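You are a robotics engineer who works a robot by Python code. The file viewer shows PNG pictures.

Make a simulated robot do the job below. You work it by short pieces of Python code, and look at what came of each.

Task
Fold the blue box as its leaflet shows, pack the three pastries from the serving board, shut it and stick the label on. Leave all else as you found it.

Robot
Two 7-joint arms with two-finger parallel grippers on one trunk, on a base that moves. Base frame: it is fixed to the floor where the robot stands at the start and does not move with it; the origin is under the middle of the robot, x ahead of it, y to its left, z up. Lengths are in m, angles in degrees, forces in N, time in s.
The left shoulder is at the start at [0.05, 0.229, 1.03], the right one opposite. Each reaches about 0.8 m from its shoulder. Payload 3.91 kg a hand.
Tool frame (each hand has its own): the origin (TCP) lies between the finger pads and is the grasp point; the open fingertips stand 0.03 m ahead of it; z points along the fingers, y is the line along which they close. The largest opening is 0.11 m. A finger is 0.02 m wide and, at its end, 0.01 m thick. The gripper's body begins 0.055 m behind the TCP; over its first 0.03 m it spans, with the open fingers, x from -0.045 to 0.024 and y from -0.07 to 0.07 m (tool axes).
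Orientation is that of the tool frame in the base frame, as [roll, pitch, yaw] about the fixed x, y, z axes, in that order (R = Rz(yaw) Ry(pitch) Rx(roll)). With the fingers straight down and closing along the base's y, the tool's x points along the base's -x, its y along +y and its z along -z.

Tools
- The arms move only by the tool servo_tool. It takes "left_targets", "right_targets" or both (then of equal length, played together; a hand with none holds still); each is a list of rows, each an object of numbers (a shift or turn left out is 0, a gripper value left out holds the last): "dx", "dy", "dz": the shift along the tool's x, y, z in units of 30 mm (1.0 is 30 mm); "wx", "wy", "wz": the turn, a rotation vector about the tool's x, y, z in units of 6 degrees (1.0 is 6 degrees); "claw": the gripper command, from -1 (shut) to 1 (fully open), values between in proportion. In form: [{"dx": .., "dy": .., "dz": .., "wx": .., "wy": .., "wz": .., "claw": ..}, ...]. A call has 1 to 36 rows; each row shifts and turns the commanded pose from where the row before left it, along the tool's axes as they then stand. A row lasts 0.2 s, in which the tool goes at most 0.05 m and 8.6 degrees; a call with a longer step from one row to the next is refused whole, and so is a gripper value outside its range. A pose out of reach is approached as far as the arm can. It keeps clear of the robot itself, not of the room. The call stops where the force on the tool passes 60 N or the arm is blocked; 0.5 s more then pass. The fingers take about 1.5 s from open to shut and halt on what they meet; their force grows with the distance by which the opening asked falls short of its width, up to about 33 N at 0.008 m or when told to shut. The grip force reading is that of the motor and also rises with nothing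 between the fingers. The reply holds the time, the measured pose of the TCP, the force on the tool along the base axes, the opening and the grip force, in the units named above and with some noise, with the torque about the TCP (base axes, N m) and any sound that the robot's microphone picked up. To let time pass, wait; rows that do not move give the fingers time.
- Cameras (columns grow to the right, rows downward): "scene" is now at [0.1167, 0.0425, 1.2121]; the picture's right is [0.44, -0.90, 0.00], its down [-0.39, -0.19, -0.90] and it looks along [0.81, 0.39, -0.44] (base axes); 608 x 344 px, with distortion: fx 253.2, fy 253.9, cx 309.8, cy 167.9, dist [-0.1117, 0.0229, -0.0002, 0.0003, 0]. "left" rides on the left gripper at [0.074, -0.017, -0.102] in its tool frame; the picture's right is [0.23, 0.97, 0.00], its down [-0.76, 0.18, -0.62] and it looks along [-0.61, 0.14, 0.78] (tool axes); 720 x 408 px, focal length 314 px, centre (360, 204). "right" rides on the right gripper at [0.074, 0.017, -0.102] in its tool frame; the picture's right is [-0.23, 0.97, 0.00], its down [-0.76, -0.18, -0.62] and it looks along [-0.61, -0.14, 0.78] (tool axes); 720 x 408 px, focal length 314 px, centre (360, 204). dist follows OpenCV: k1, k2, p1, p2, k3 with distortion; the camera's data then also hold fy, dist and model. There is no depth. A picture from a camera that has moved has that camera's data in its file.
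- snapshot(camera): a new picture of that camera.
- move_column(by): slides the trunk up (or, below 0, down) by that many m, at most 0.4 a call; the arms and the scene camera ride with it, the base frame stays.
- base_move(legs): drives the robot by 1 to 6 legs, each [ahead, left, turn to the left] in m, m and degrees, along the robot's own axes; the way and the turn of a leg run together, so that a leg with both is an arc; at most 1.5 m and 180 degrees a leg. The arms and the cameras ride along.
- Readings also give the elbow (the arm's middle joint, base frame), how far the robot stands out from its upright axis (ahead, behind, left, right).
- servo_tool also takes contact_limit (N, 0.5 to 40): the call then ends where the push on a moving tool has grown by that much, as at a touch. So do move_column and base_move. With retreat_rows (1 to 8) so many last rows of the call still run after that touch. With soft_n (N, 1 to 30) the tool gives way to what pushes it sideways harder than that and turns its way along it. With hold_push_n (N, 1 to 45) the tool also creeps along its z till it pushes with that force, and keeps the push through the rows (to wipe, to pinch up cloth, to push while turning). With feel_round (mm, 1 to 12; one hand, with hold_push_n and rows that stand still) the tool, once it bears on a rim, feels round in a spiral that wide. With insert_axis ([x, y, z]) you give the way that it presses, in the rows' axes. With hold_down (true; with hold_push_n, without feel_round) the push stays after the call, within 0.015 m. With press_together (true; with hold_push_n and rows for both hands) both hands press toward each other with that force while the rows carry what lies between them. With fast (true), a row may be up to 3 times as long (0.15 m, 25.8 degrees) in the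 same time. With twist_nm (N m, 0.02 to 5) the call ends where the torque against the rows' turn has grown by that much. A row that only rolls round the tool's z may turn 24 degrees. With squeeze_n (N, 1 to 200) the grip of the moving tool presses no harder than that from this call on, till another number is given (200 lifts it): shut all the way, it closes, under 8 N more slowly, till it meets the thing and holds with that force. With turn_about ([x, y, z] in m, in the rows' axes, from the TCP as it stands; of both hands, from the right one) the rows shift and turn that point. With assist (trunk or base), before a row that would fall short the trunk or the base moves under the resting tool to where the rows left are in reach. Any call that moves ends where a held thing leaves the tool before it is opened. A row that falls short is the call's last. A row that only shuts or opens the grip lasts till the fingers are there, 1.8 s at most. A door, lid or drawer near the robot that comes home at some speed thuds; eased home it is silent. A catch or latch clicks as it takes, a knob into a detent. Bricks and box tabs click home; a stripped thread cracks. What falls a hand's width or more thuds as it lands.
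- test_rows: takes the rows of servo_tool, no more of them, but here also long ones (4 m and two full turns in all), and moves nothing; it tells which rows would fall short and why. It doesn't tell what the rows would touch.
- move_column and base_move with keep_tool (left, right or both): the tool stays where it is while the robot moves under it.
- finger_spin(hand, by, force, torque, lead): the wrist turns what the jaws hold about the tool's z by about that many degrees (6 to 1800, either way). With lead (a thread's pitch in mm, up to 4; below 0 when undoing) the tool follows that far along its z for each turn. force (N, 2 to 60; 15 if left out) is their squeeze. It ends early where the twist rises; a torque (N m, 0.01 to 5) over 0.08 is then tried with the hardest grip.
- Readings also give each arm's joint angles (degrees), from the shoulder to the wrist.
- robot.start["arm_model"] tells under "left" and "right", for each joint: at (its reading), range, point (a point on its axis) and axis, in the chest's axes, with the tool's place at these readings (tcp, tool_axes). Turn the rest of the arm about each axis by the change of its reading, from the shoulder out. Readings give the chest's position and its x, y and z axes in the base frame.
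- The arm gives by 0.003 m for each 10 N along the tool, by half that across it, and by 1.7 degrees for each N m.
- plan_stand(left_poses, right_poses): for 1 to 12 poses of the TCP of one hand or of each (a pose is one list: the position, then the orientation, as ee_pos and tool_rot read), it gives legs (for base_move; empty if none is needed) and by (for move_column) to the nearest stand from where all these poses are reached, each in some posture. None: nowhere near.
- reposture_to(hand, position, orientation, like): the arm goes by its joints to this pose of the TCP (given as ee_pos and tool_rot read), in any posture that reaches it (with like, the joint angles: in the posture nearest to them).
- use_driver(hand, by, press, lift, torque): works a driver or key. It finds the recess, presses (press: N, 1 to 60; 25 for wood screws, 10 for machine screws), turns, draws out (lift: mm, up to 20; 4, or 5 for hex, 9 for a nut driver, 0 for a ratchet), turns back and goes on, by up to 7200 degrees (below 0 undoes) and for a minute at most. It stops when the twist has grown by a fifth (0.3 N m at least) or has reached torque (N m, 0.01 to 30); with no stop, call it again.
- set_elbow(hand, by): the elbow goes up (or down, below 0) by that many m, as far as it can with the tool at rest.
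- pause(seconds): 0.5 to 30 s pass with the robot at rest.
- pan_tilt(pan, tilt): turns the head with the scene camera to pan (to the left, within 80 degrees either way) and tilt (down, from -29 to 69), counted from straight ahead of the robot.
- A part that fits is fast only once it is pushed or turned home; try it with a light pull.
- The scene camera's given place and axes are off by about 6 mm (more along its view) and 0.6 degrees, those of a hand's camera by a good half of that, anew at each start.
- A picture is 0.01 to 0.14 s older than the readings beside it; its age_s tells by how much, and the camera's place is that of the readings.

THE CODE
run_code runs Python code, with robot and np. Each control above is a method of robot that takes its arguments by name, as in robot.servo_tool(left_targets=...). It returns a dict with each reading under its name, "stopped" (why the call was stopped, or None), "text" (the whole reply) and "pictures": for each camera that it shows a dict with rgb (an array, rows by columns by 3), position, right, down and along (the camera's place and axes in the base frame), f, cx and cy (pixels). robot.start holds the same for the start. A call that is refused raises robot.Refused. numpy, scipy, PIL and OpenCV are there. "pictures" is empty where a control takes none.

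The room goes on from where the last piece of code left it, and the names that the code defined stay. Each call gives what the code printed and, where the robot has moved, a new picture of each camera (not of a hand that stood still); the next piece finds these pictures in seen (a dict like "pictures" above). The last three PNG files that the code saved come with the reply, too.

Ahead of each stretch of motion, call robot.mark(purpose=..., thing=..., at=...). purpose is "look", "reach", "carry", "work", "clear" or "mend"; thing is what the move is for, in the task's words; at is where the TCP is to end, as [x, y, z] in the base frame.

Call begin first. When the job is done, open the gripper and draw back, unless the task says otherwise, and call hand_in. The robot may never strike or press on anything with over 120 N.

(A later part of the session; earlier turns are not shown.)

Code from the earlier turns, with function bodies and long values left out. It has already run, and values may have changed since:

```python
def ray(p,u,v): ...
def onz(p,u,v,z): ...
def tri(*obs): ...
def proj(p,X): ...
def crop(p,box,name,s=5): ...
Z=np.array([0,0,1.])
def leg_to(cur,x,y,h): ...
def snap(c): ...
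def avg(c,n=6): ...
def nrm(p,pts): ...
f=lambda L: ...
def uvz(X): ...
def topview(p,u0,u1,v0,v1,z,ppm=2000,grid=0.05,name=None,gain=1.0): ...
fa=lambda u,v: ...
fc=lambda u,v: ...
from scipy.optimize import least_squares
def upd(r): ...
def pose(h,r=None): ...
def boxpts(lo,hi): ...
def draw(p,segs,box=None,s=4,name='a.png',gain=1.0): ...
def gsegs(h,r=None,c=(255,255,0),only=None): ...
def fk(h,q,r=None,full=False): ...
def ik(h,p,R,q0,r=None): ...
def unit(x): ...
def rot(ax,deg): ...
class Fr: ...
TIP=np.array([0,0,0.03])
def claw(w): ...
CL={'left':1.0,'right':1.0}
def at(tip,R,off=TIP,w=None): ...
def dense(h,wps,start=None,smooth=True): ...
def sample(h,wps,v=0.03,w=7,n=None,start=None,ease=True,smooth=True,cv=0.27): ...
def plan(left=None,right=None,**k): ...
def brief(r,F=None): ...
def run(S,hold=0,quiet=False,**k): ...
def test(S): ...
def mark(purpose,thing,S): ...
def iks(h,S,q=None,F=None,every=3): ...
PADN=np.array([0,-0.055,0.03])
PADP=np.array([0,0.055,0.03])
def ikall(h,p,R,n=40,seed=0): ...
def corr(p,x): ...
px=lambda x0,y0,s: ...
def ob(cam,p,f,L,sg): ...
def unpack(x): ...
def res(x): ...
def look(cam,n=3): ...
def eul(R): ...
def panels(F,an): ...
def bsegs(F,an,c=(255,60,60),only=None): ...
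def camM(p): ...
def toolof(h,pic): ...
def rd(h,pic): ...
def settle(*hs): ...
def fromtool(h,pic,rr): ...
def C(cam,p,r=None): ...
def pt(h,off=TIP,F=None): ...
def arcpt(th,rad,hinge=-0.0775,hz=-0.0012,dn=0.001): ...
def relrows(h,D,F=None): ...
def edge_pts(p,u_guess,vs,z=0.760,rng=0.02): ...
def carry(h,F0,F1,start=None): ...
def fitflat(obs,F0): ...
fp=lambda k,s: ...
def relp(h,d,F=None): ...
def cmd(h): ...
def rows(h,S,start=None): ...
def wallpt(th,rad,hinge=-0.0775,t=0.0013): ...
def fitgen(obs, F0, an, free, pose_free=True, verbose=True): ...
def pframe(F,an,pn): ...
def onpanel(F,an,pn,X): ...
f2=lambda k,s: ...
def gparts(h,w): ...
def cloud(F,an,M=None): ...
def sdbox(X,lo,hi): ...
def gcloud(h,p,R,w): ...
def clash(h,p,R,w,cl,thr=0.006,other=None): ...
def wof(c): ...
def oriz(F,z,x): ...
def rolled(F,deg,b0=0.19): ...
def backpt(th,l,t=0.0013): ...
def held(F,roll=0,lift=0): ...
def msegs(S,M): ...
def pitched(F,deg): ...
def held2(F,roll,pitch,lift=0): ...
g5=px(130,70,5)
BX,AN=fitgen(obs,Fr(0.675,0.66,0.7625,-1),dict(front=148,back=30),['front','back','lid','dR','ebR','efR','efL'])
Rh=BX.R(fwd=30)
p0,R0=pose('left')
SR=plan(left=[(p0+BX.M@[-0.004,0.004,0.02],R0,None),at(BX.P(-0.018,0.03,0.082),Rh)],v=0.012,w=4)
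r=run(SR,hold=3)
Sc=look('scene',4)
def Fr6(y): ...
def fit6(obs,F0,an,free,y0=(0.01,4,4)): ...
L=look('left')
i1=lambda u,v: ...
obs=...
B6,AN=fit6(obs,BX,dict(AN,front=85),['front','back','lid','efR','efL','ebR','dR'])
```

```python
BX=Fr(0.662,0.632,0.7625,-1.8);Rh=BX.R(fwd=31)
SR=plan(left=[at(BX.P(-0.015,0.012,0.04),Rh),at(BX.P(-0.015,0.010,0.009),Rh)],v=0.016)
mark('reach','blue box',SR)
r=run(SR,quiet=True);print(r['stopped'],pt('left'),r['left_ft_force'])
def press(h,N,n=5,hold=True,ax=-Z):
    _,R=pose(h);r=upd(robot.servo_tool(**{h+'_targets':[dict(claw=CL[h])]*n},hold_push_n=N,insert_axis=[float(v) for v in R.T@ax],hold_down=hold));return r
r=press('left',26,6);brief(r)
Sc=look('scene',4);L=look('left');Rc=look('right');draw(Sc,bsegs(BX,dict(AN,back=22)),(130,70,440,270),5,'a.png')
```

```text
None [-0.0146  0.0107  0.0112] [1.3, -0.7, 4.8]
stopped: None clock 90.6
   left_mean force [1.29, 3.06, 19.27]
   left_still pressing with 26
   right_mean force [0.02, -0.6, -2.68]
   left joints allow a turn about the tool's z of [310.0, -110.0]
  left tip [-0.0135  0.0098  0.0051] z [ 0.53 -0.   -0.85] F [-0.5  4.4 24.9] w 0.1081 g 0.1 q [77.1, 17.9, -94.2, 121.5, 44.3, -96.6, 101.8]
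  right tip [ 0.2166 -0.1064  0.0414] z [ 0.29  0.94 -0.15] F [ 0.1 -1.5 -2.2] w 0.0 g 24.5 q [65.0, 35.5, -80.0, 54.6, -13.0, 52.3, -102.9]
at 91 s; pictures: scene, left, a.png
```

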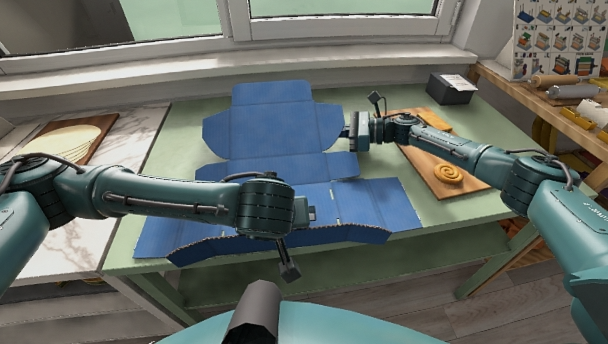

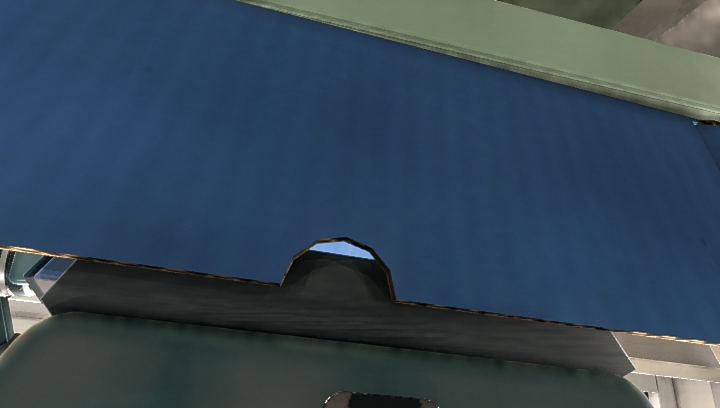

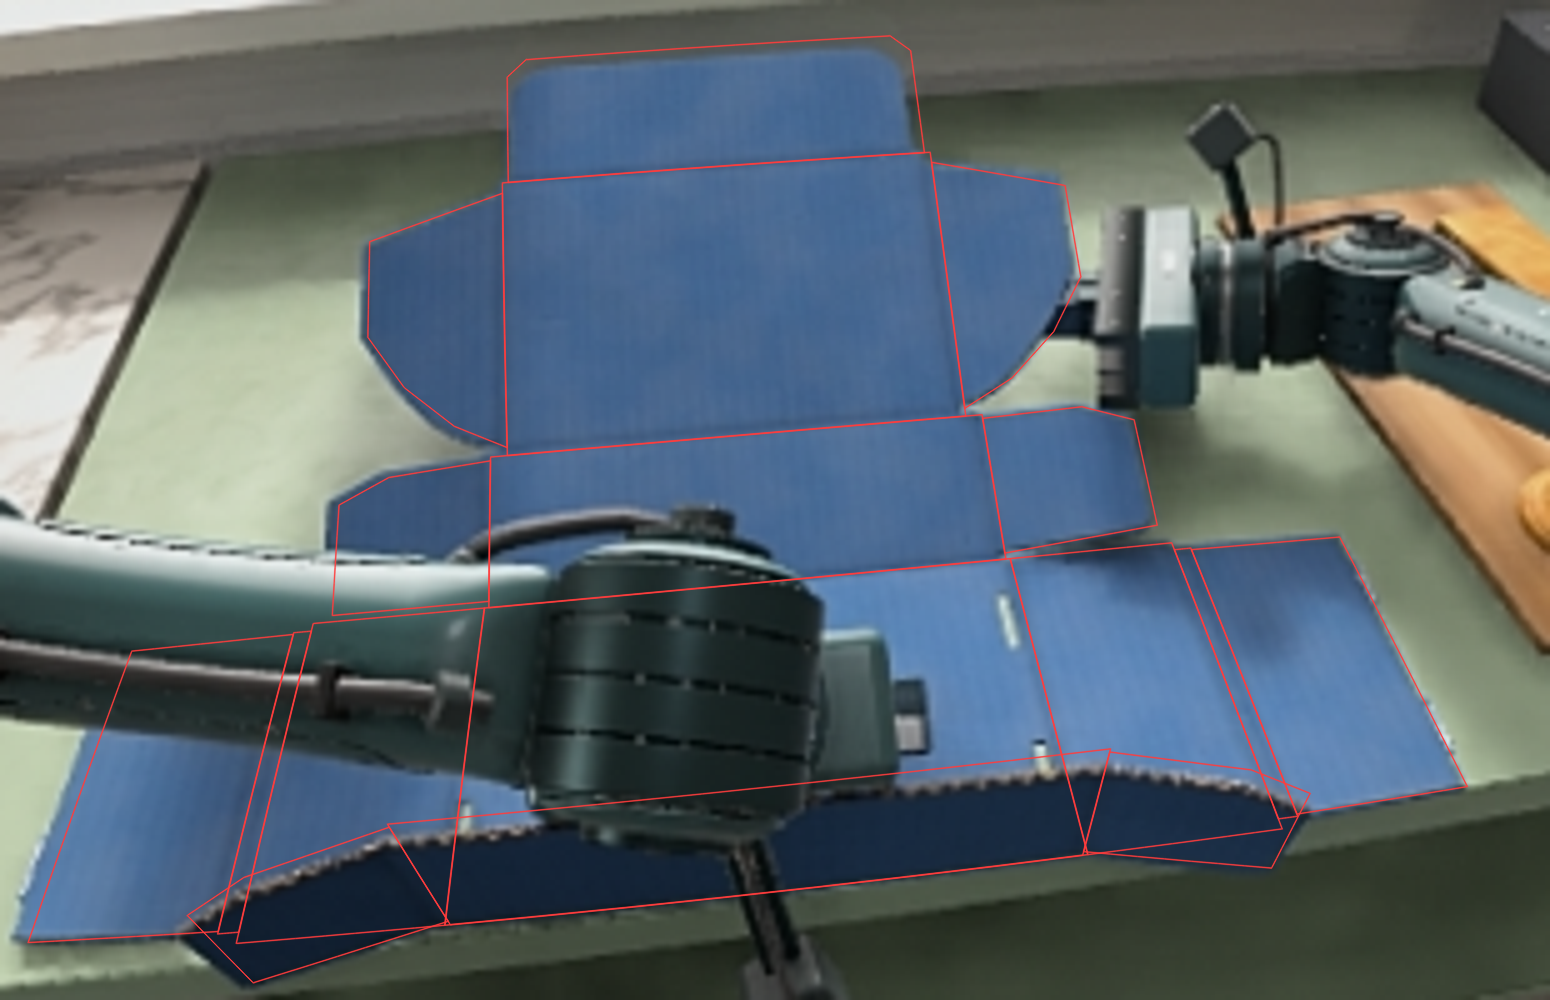

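```python
W_=[]
for th,l,z in [(36,0.142,(0.18,0.97,-0.10)),(60,0.118,(-0.02,0.99,-0.04)),(85,0.088,(-0.24,0.96,-0.10)),(108,0.064,(-0.34,0.9,-0.24)),(128,0.058,(-0.34,0.87,-0.35)),(145,0.058,(-0.28,0.82,-0.5))]:
    a_,h_=backpt(th,l,0.012);W_.append(at(BX.P(a_,-0.098,h_),oriz(BX,z,(0,0,1))))
SR=plan(right=W_,v=0.016,w=5)
ol=gcloud('left',*pose('left'),0.11)
for i,(p,R,c) in enumerate(SR['right']):
    x_=BX.inv(p+R@TIP);l=np.hypot(x_[0]-0.0775,x_[2]);th=np.degrees(np.arctan2(x_[2],x_[0]-0.0775)+0.012/l)
    print(i,round(th),clash('right',p,R,0,cloud(BX,dict(AN,back=th,lid=min(8,118-th),dR=10)),0.002,ol))
test(SR)
```

```text
0 24 {'carr/dR': -2, 'tip/dR': 2, 'fin/dR': -4}
1 30 {'carr/dR': -4, 'tip/dR': 2, 'fin/dR': -3}
2 36 {'carr/dR': -6, 'tip/dR': 2, 'fin/dR': -2, 'body/dR': 1}
3 42 {'tip/lid': 2, 'tip/dR': 1, 'fin/dR': 0, 'carr/dR': -5, 'body/dR': 1}
4 49 {'tip/lid': 2, 'tip/dR': 2, 'fin/dR': 0, 'carr/dR': -3, 'body/dR': 2}
5 56 {'fin/dR': 1, 'carr/dR': 2}
6 64 {'tip/lid': 2, 'fin/dR': 1}
7 72 {'tip/lid': 1}
8 81 {'tip/lid': 1}
9 90 {'tip/back': 0, 'tip/lid': 0}
10 99 {'tip/back': 0, 'tip/lid': 1}
11 112 {'tip/back': -1}
12 127 {'tip/back': -1}
13 137 {'tip/back': 0}
14 144 {'tip/back': 0}
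15 146 {'tip/back': 0}
every row is in reach
at 91 s; pictures: scene
```

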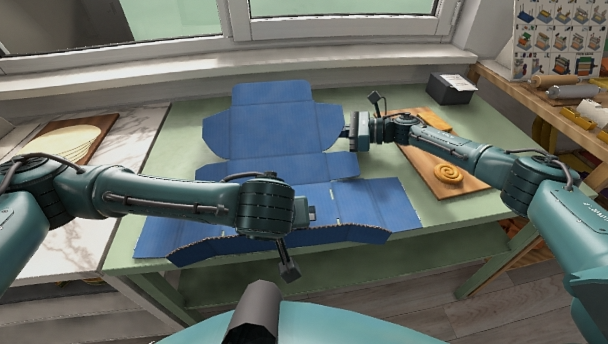

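```python
W_=[]
for th,l,b_,z in [(36,0.14,-0.105,(0.15,0.98,-0.08)),(60,0.116,-0.102,(-0.03,0.99,-0.03)),(85,0.088,-0.099,(-0.24,0.96,-0.10)),(108,0.064,-0.098,(-0.34,0.9,-0.24)),(128,0.058,-0.098,(-0.34,0.87,-0.35)),(144,0.058,-0.098,(-0.28,0.82,-0.5))]:
    a_,h_=backpt(th,l,0.012);W_.append(at(BX.P(a_,b_,h_),oriz(BX,z,(0,0,1))))
SR=plan(right=W_,v=0.014,w=4)
mark('work','blue box, back wall',SR)
r=run(SR,hold=4);print(np.array(r['right_mean force'])@BX.M)
r=upd(robot.pause(seconds=2.5));print(np.array(r['right_mean force'])@BX.M,r['right_ft_force'])
Sc=look('scene',4);Rc=look('right');an=dict(AN,back=144,lid=-25,front=82);draw(Rc,bsegs(BX,an),None,2,'b.png')
```

```text
stopped: None clock 95.3
   left_mean force [-1.82, 2.69, 25.94]
   left_still pressing with 26
   right_mean force [9.92, -0.39, 5.24]
   right joints allow a turn about the tool's z of [290.0, -90.0]
  left tip [-0.0158  0.0095  0.0052] z [ 0.53 -0.   -0.85] F [-2.1  2.  26.6] w 0.1082 g 0.1 q [77.4, 17.9, -93.8, 121.8, 44.9, -97.0, 101.7]
  right tip [ 0.0401 -0.0976  0.045 ] z [-0.27  0.82 -0.5 ] F [9.8 2.6 5. ] w 0.0 g 24.0 q [79.1, 47.1, -93.5, 83.4, -33.9, 67.1, -91.8]
[9.5065 2.8609 5.24  ]
[9.4315 2.7716 5.52  ] [9.9, -0.4, 5.4]
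at 98 s; pictures: scene, right, b.png
```

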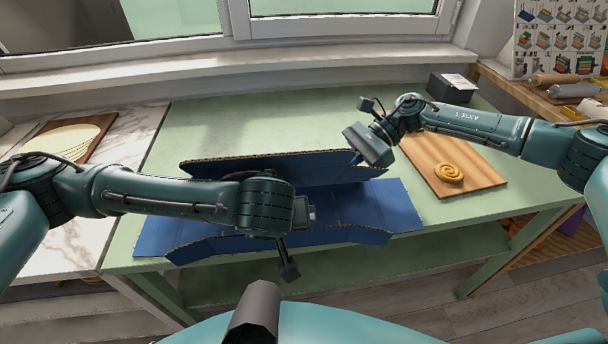

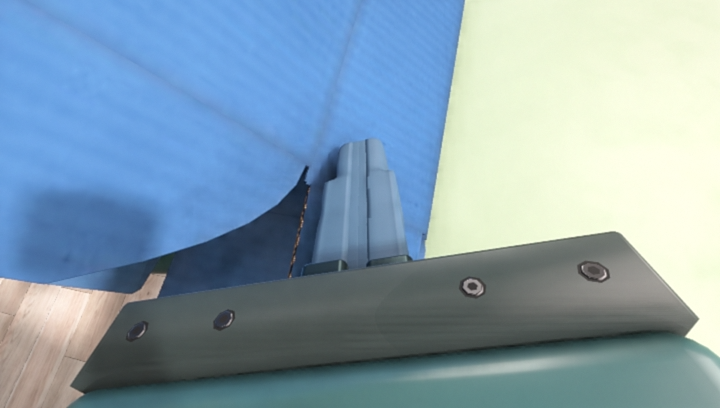

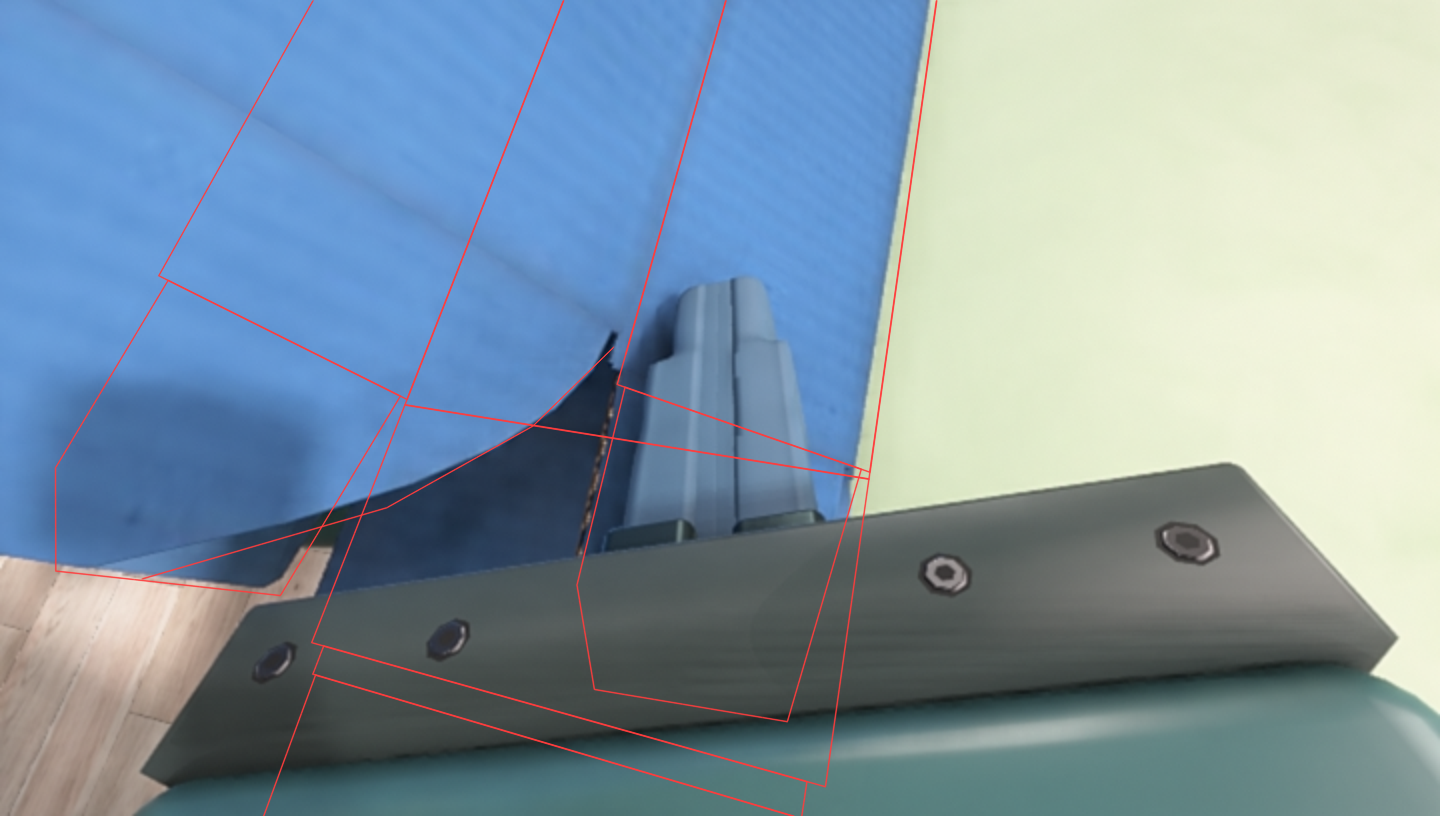

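```python
W_=[]
for th,l,b_,z in [(120,0.058,-0.098,(-0.28,0.84,-0.46)),(92,0.056,-0.10,(-0.25,0.86,-0.45)),(62,0.056,-0.125,(-0.2,0.87,-0.45))]:
    a_,h_=backpt(th,l,0.012);W_.append(at(BX.P(a_,b_,h_),oriz(BX,z,(0,0,1))))
Re=oriz(BX,(-0.12,0.87,-0.48),(0,0,1))
W_.append(at(BX.P(0.128,-0.160,0.030),Re))
SR=plan(right=W_,v=0.016,w=4)
mark('reach','blue box, rear right ear',SR)
r=run(SR,hold=4)
Sc=look('scene',4);Rc=look('right');an=dict(AN,back=75,lid=0,front=82);draw(Rc,bsegs(BX,an),None,2,'b.png');draw(Sc,bsegs(BX,an),(130,50,440,270),5,'a.png')
```

```text
stopped: None clock 101.3
   left_mean force [-1.49, 2.42, 25.66]
   left_still pressing with 26
   right_mean force [-0.3, -0.12, -0.13]
   right joints allow a turn about the tool's z of [290.0, -80.0]
  left tip [-0.0158  0.0095  0.0051] z [ 0.53 -0.   -0.85] F [-1.6  1.8 24.9] w 0.1082 g 0.0 q [77.4, 17.9, -93.8, 121.9, 44.8, -97.0, 101.7]
  right tip [ 0.1272 -0.1593  0.0273] z [-0.13  0.87 -0.48] F [ 0.6  0.2 -0.2] w 0.0 g 24.6 q [76.6, 41.4, -91.5, 57.7, -29.6, 75.8, -97.9]
at 101 s; pictures: scene, right, b.png, a.png
```

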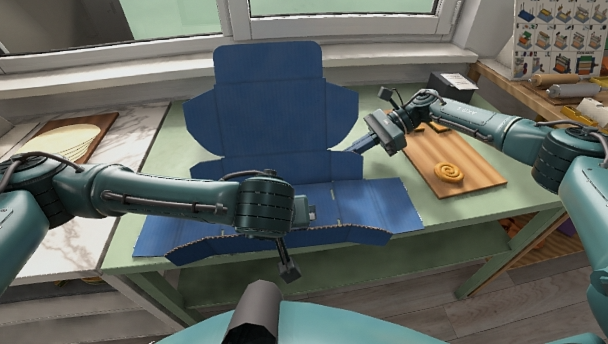

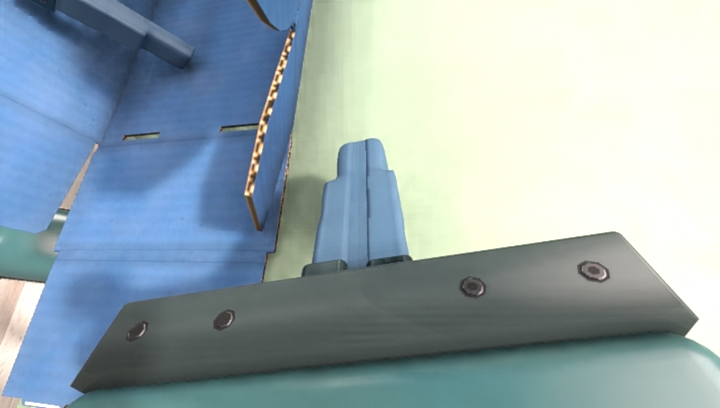

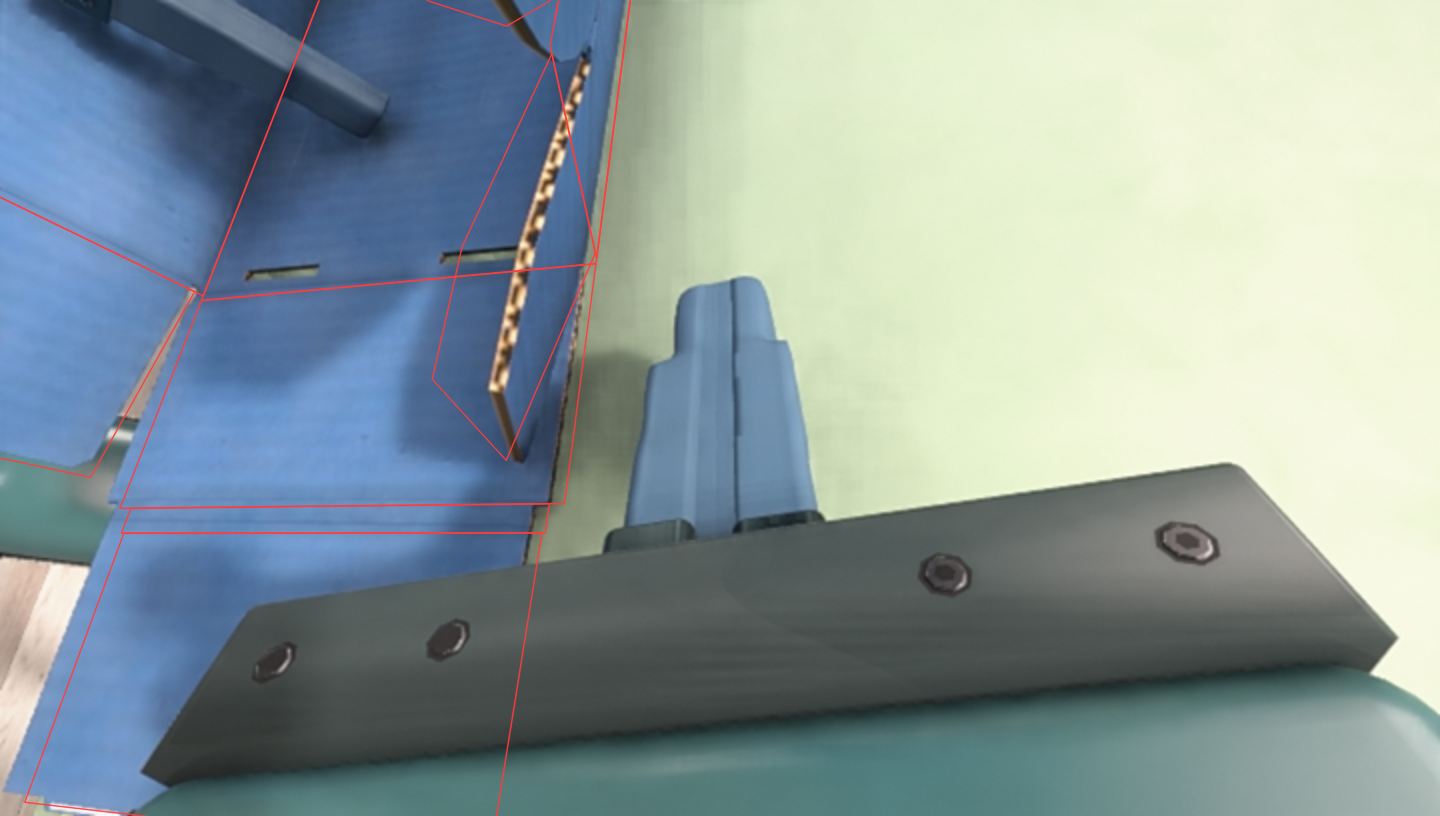

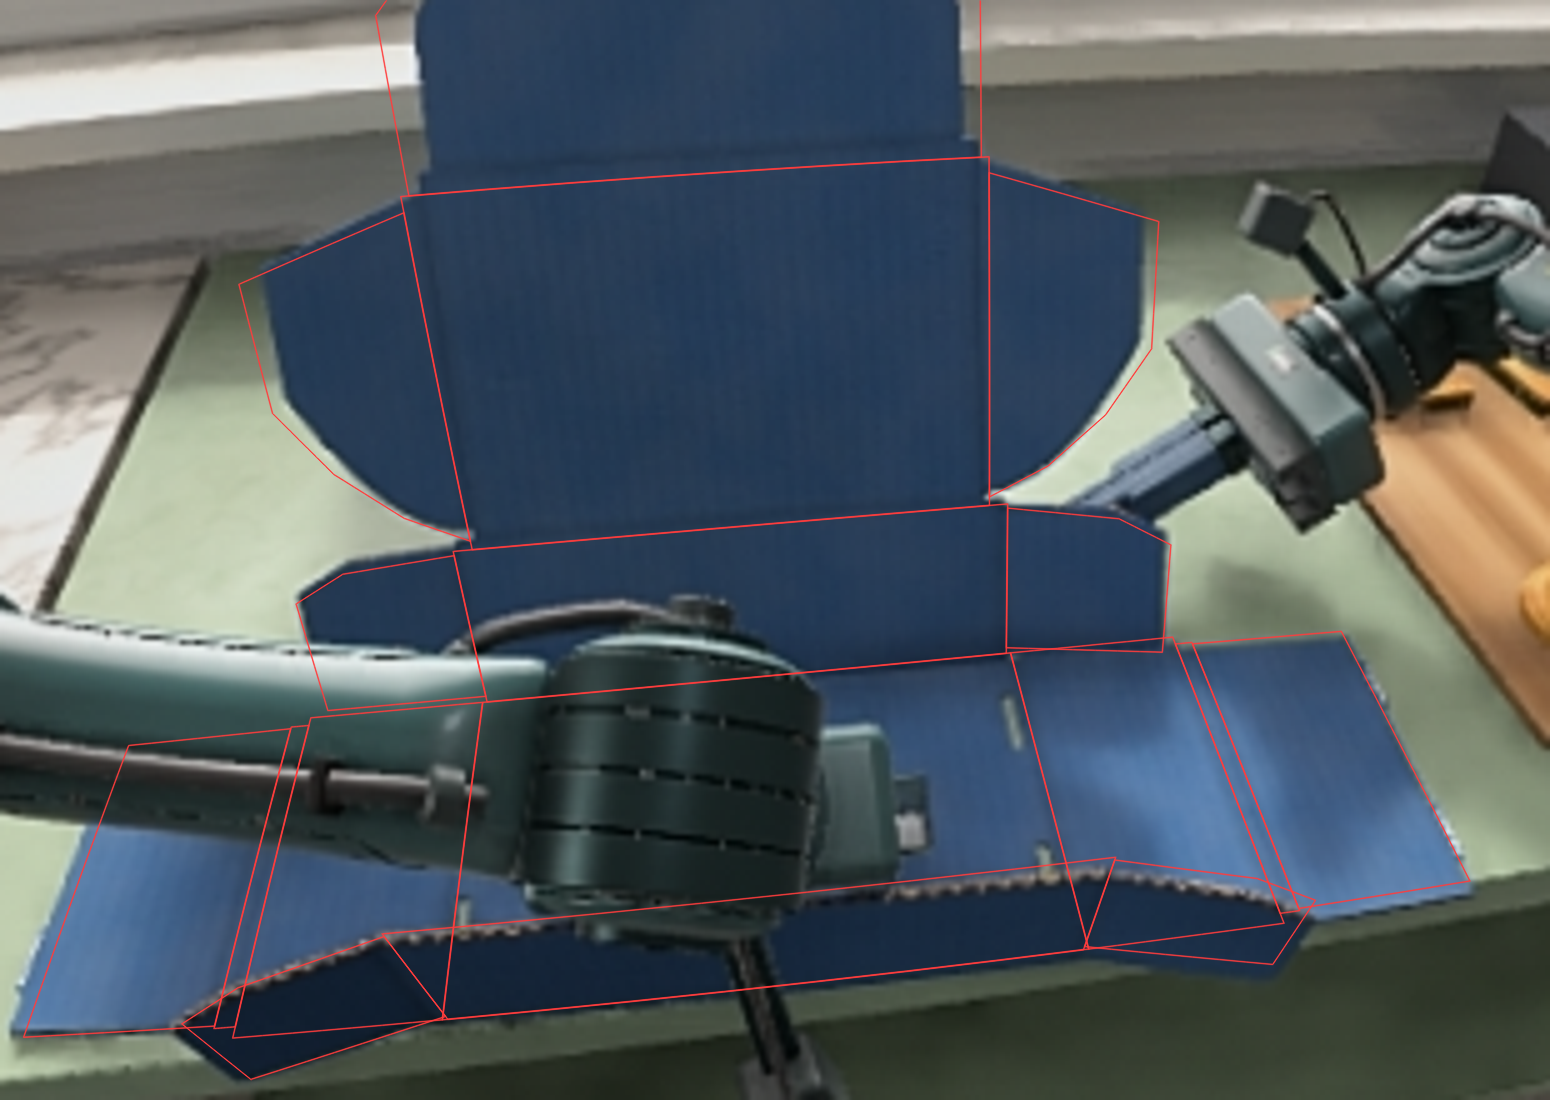

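```python
g5=px(130,50,5);g2=px(0,0,2)
obs=[(Sc,None,f2('if',-1),g5(1470,891)),(Sc,None,f2('ib',-1),g5(1343,636)),(Sc,None,f2('s4',-1),g5(1007,695)),(Sc,None,f2('s3',-1),g5(1018,750)),(Sc,None,f2('s1',1),g5(464,897)),(Rc,None,f2('s3',-1),g2(441,259)),(Rc,None,f2('s2',-1),g2(245,275)),(Rc,None,f2('s1',-1),g2(319,269)),(Rc,None,f2('wf',-1),g2(109,502)),(Rc,None,f2('if',-1),g2(5,790)),
(Sc,'iL',f2('if',1),g5(11,1031)),(Sc,'dL',f2('d1',1),g5(284,395)),(Sc,'dL',f2('d2',1),g5(264,266)),(Sc,'dR',f2('d2',-1),g5(1144,213)),(Sc,'lid',(0.299,0.11),g5(420,174)),(Sc,'lid',(0.299,-0.11),g5(979,140)),(Sc,'back',(0.153,-0.118),g5(1004,500)),(Rc,'back',(0.153,-0.118,-0.0014),g2(586,55)),
(Rc,'ebR',(0.135,-0.189,-0.0014),g2(496,390)),(Rc,'ebR',(0.081,-0.189,-0.0014),g2(519,459)),(Sc,'front',(-0.1545,-0.118),g5(1115,870)),(Sc,'front',(-0.1545,0.118),g5(384,935)),(Sc,'efR',f2('e1',-1),g5(1316,915)),(Sc,'efL',f2('e1',1),g5(172,1027)),(Sc,'ebL',f2('b1',1),g5(298,594))]
BX,AN=fitgen(obs,BX,dict(AN,back=69,lid=0,sL=2),['front','back','lid','efR','efL','ebR','ebL','dR','sL'])
def earpt(which,s,phi,rad,e,thw,t=0.011):
    # point beside the ear's outer face, in box coordinates
    g_=1 if which=='b' else -1;x_=np.radians(thw);up=np.array([g_*np.cos(x_),0,np.sin(x_)]);n=np.array([-g_*np.sin(x_),0,np.cos(x_)]);o=np.array([0,s,0.]);f=np.radians(phi)
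    d=o*np.cos(f)+n*np.sin(f);nn=-o*np.sin(f)+n*np.cos(f)
    return np.array([g_*0.0775,s*0.118,-0.0013])+e*up+rad*d-t*nn
Re=oriz(BX,(0.0,0.87,-0.49),(0,0,1))
for phi,t in [(20,.012),(50,.014),(80,.010),(110,.009),(135,.011),(150,.011)]:
    X=earpt('b',-1,phi,0.052,0.018,72,t);p,R,_=at(BX.P(X),Re);print(phi,X,clash('right',p,R,0,cloud(BX,dict(AN,ebR=phi,back=72)),0.004,ol))
```

```text
[ 0.6604  0.6341 -2.7362] {'front': 81.5, 'back': 67.5, 'lid': -1.1, 'efR': -13.6, 'efL': -15.1, 'ebR': 7.5, 'ebL': -1.0, 'dR': 5.6, 'sL': 0.7} rms 0.92
20 [ 0.0769 -0.171   0.0178] {'tip/ebR': -2, 'fin/ebR': 1}
50 [ 0.0537 -0.1621  0.0253] {'tip/ebR': 1}
80 [ 0.036  -0.1369  0.0311] {'tip/ebR': 1}
110 [ 0.0337 -0.1087  0.0319] {'tip/ebR': 0}
135 [ 0.0407 -0.089   0.0296] {'tip/ebR': 0}
150 [ 0.0493 -0.0785  0.0268] {'tip/ebR': 0, 'body/dR': 2}
at 101 s; pictures: none, as the robot has not moved
```

```python
W_=[at(BX.P(earpt('b',-1,phi,0.052,0.018,70,t)),Re) for phi,t in [(5,.013),(30,.013),(55,.014),(82,.010),(110,.009),(135,.011),(152,.011)]]
SR=plan(right=W_,v=0.016,w=4)
mark('work','blue box, rear right ear',SR)
r=run(SR,hold=4);print(np.array(r['right_mean force'])@BX.M)
Sc=look('scene',4);Rc=look('right');an=dict(AN,ebR=150);draw(Rc,bsegs(BX,an),None,2,'b.png');draw(Sc,bsegs(BX,an),(130,50,440,270),5,'a.png')
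```

```text
stopped: None clock 105.0
   left_mean force [-1.42, 2.45, 25.53]
   left_still pressing with 26
   right_mean force [-0.57, -0.99, 0.28]
   right joints allow a turn about the tool's z of [290.0, -100.0]
  left tip [-0.0142  0.0072  0.0051] z [ 0.53  0.01 -0.85] F [-1.3  1.2 26.3] w 0.1082 g 0.0 q [77.3, 17.9, -93.9, 121.9, 44.6, -96.9, 101.7]
  right tip [ 0.0516 -0.0785  0.027 ] z [ 0.    0.87 -0.49] F [-1.3 -1.5  0.4] w 0.0 g 24.2 q [76.5, 52.8, -95.5, 96.8, -37.7, 41.7, -79.3]
[-0.1983 -1.125   0.28  ]
at 105 s; pictures: scene, right, b.png, a.png
```

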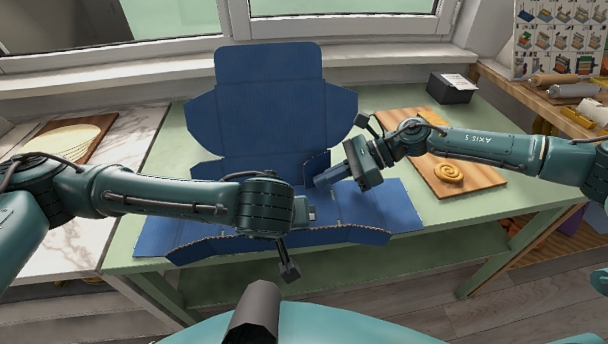

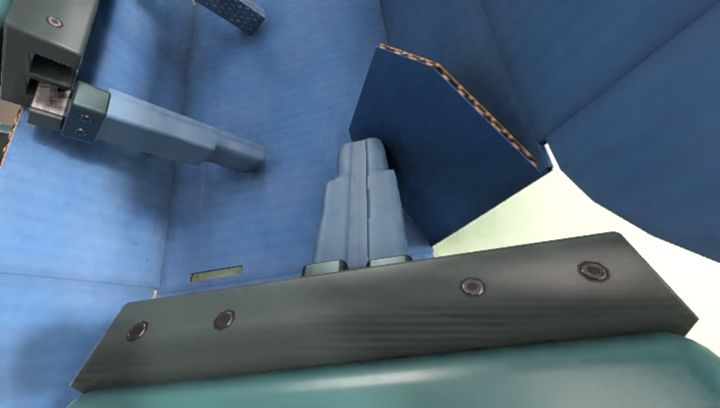

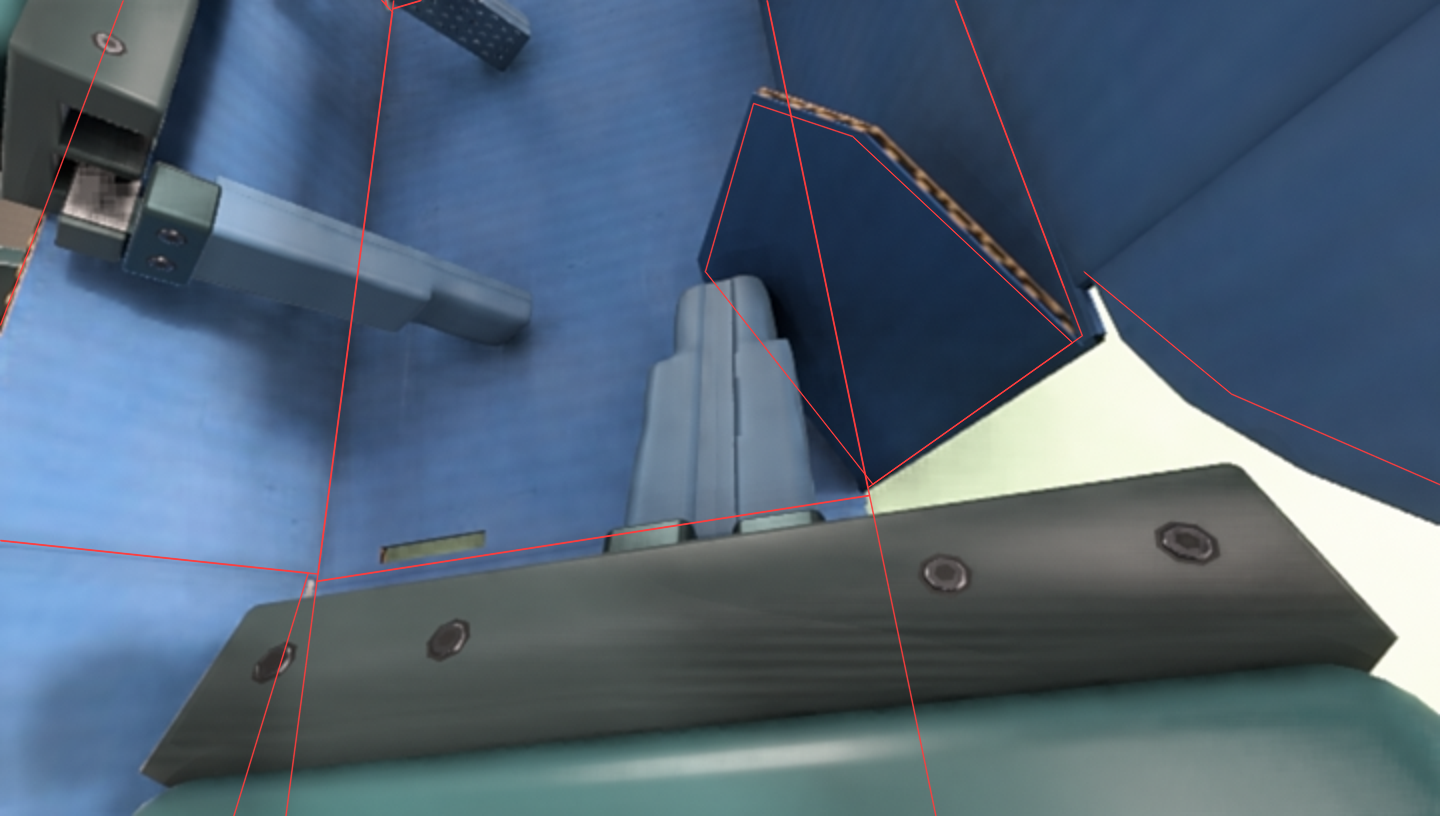

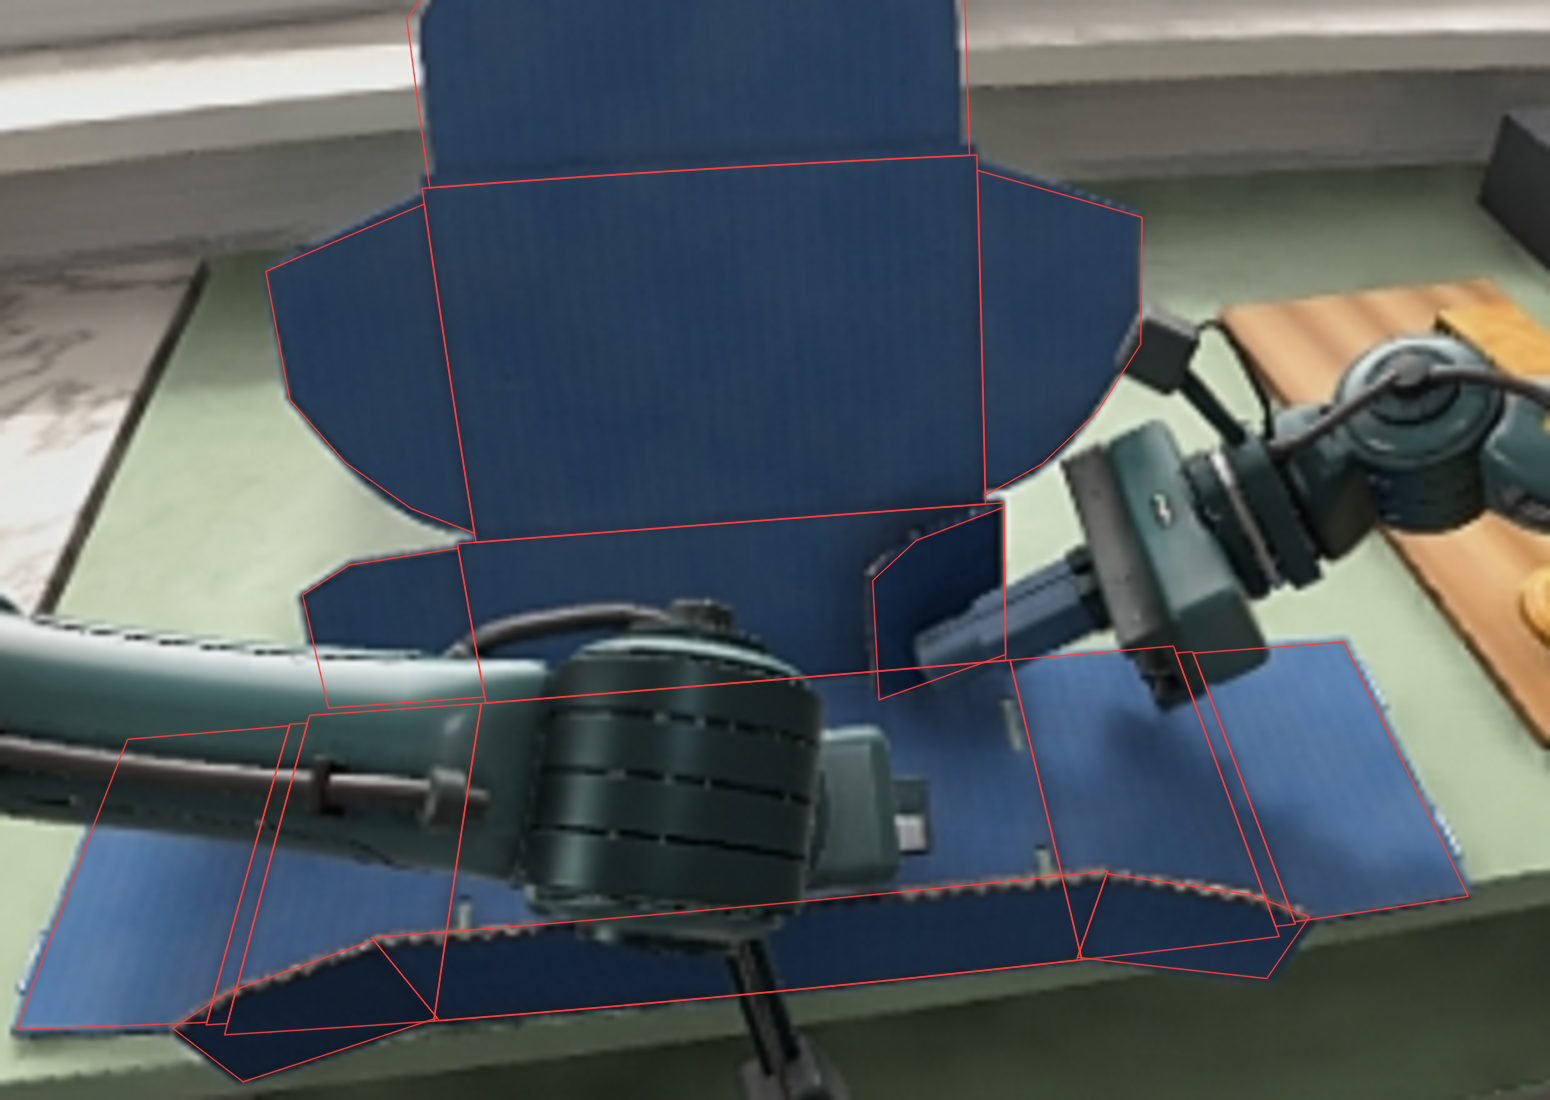

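```python
W_=[at(BX.P(earpt('b',-1,168,0.052,0.018,68,0.011)),Re)]
SR=plan(right=W_,v=0.01);mark('work','blue box, rear right ear',SR)
r=run(SR,hold=4,quiet=True);print(pt('right'),np.array(r['right_mean force'])@BX.M)
Rf=oriz(BX,(0.05,0.87,-0.49),(0,0,1))
W_=[at(BX.P(0.036,-0.098,0.030),Re),at(BX.P(0.012,-0.160,0.032),Re),at(BX.P(-0.06,-0.214,0.032),Rf),at(BX.P(-0.118,-0.202,0.03),Rf),at(BX.P(-0.118,-0.172,0.028),Rf)]
SR=plan(right=W_,v=0.024)
cl=cloud(BX,dict(AN,ebR=80))
for i,(p,R,c) in enumerate(SR['right']):
    o=clash('right',p,R,0,cl,0.005,ol)
    if o: print(i,o)
mark('reach','blue box, front right ear',SR)
r=run(SR)
Sc=look('scene',4);Rc=look('right');an=dict(AN,ebR=80);draw(Rc,bsegs(BX,an),None,2,'b.png');draw(Sc,bsegs(BX,an),(130,50,440,270),5,'a.png')
for phi,t in [(0,.013),(50,.014),(80,.010),(110,.009),(135,.011),(150,.011),(165,.011)]:
    X=earpt('f',-1,phi,0.052,0.022,82,t);p,R,_=at(BX.P(X),Rf);cl=cloud(BX,dict(an,efR=phi));print(phi,X,clash('right',p,R,0,cl,0.004,ol),clash('left',*pose('left'),0.108,{'e':cl['efR']},0.004))
```

```text
[ 0.0648 -0.0674  0.0231] [-0.403 -0.678  0.41 ]
0 {'fin/ebR': -8, 'carr/ebR': -1, 'body/dR': -2}
1 {'fin/ebR': -8}
2 {'tip/ebR': -3, 'fin/ebR': -7}
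3 {'tip/ebR': -5}
13 {'tip/efR': 5, 'fin/efR': 2}
stopped: None clock 109.6
   left_still pressing with 26
   right joints allow a turn about the tool's z of [260.0, -80.0]
  left tip [-0.0142  0.0072  0.0051] z [ 0.53  0.01 -0.85] F [-2.4  2.3 25.8] w 0.1082 g 0.1 q [77.4, 17.9, -93.9, 121.9, 44.7, -97.0, 101.7]
  right tip [-0.1173 -0.1723  0.0276] z [ 0.05  0.87 -0.49] F [-0.   0.1  0.1] w 0.0 g 24.5 q [66.6, 89.6, -95.9, 130.0, -40.3, 37.4, -87.9]
0 [-0.0934 -0.17    0.0187] {'tip/efR': -1, 'fin/efR': -3} {'tip/table': 2}
50 [-0.05   -0.1621  0.0248] {'tip/efR': 2} {'tip/table': 2}
80 [-0.0316 -0.1369  0.0274] {'tip/efR': 2} {'tip/table': 2}
110 [-0.0291 -0.1087  0.0277] {'tip/efR': -1} {'tip/table': 2}
135 [-0.0364 -0.089   0.0267] {'tip/efR': -1} {'tip/table': 2}
150 [-0.0454 -0.0785  0.0254] {'tip/efR': -1} {'tip/table': 2, 'fin/e': -5, 'carr/e': 0}
165 [-0.0567 -0.0706  0.0238] {'tip/efR': -1, 'fin/efR': 1} {'tip/table': 2, 'carr/e': -6}
at 110 s; pictures: scene, right, b.png, a.png
```

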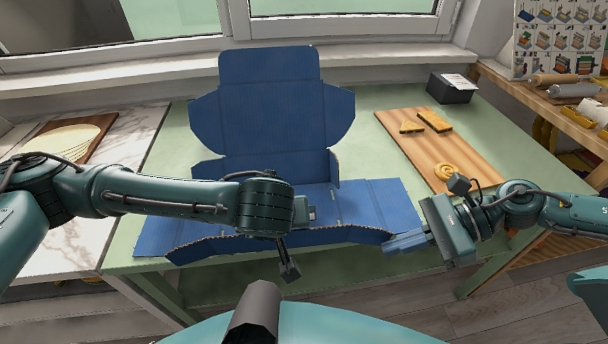

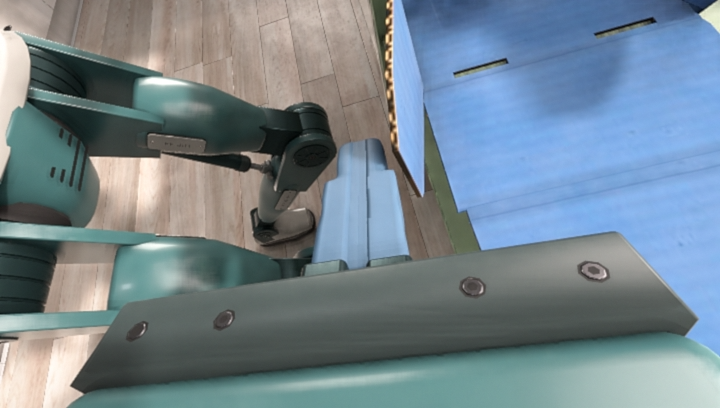

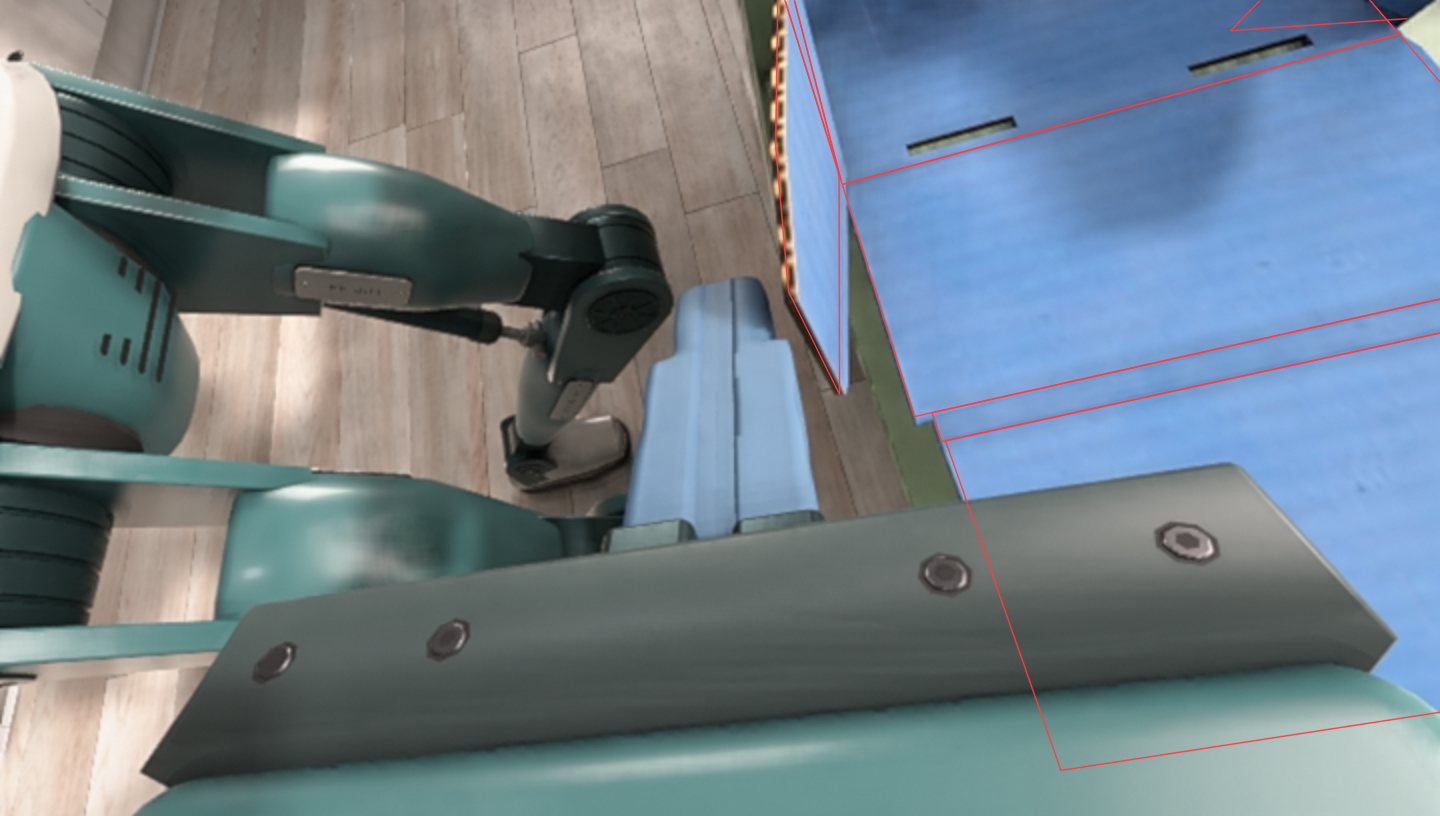

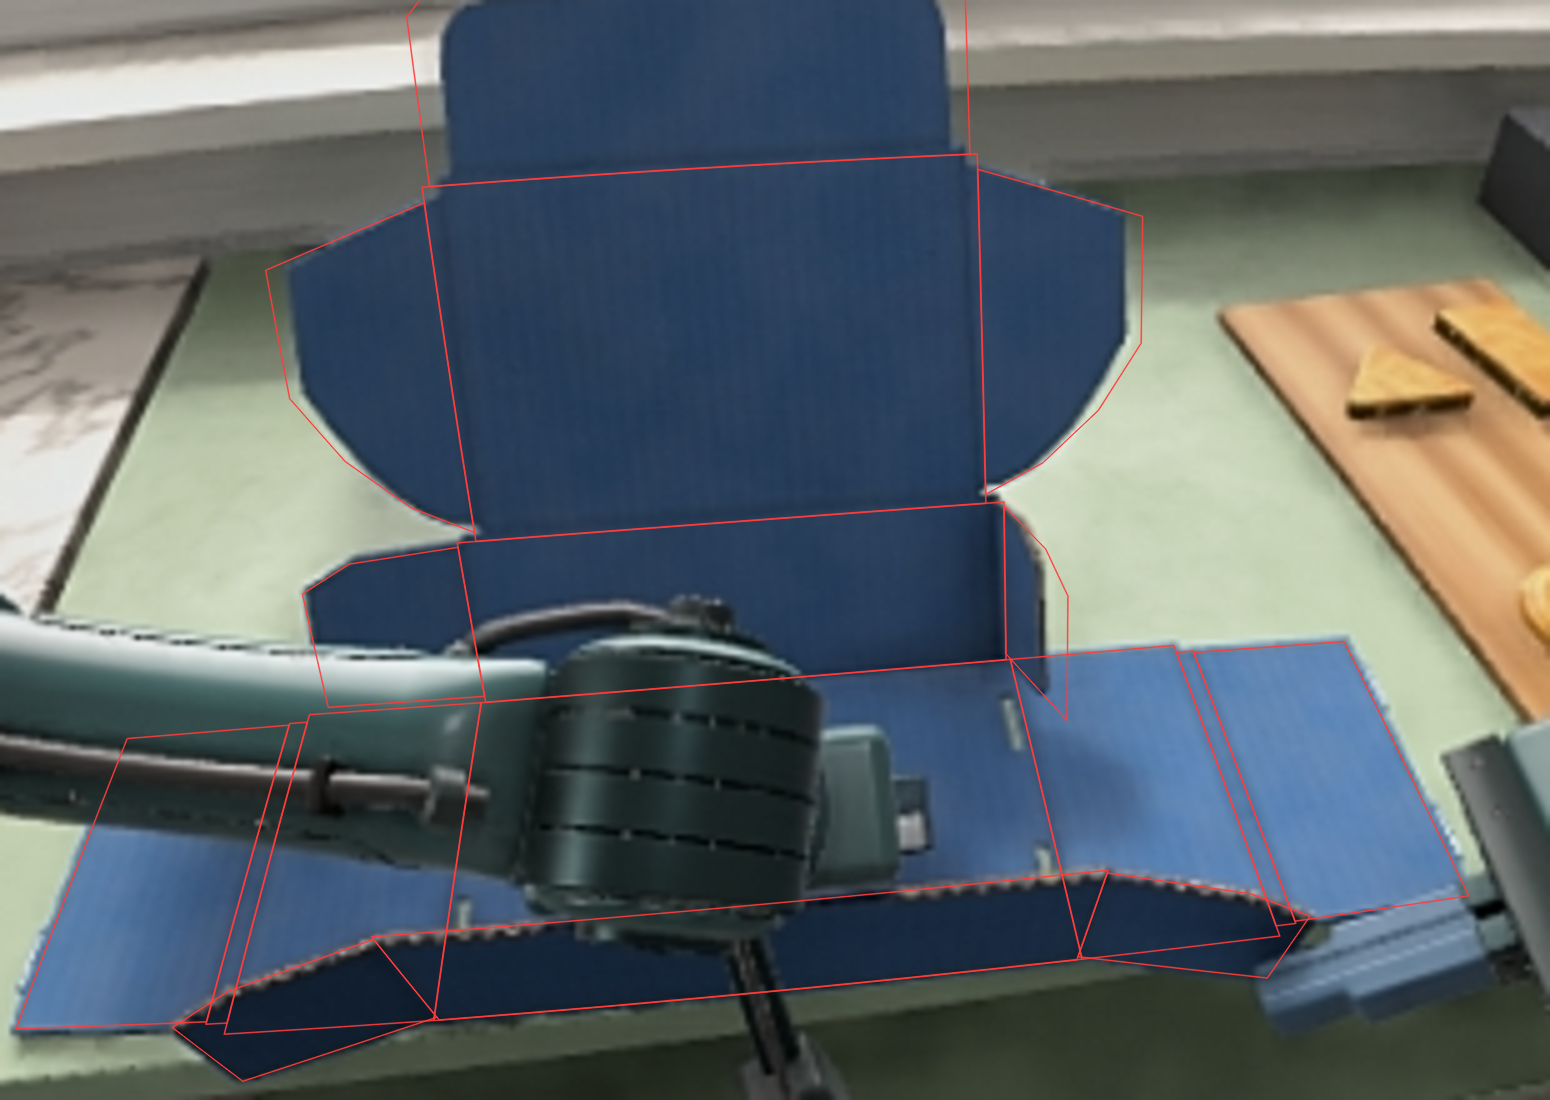

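```python
AN.update(ebR=90,back=63,lid=-5)
robot.mark(purpose='work',thing='blue box',at=[float(v) for v in pose('left')[0]])
CL['left']=claw(0.062);r=press('left',26,5);print(r['left_width'],pt('left'),r['left_ft_force'])
W_=[at(BX.P(earpt('f',-1,phi,0.052,0.021,82,t)),Rf) for phi,t in [(0,.014),(28,.014),(55,.014),(82,.010),(110,.009),(135,.011),(152,.011),(169,.011)]]
SR=plan(right=W_,v=0.016,w=4)
mark('work','blue box, front right ear',SR)
r=run(SR,hold=4);print(np.array(r['right_mean force'])@BX.M)
Sc=look('scene',4);Rc=look('right');an=dict(AN,efR=168);draw(Rc,bsegs(BX,an),None,2,'b.png');draw(Sc,bsegs(BX,an),(130,50,440,270),5,'a.png')
```

```text
0.0642 [-0.0148  0.0069  0.0057] [-3.2, 4.1, 25.9]
stopped: None clock 115.3
   left_mean force [-2.76, 3.32, 26.14]
   left_still pressing with 26
   right_mean force [0.2, -0.93, -0.29]
   right joints allow a turn about the tool's z of [300.0, -120.0]
  left tip [-0.0147  0.0068  0.0057] z [ 0.53  0.   -0.85] F [-3.6  1.5 26.1] w 0.0639 g 6.7 q [77.4, 17.8, -93.8, 121.9, 44.7, -97.1, 101.7]
  right tip [-0.0595 -0.0695  0.0243] z [ 0.05  0.87 -0.49] F [0.1 0.3 0.5] w 0.0 g 24.1 q [77.7, 65.2, -103.9, 124.4, -53.9, 23.9, -64.2]
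[ 0.5051 -0.8061 -0.29  ]
at 115 s; pictures: scene, right, left, b.png, a.png
```

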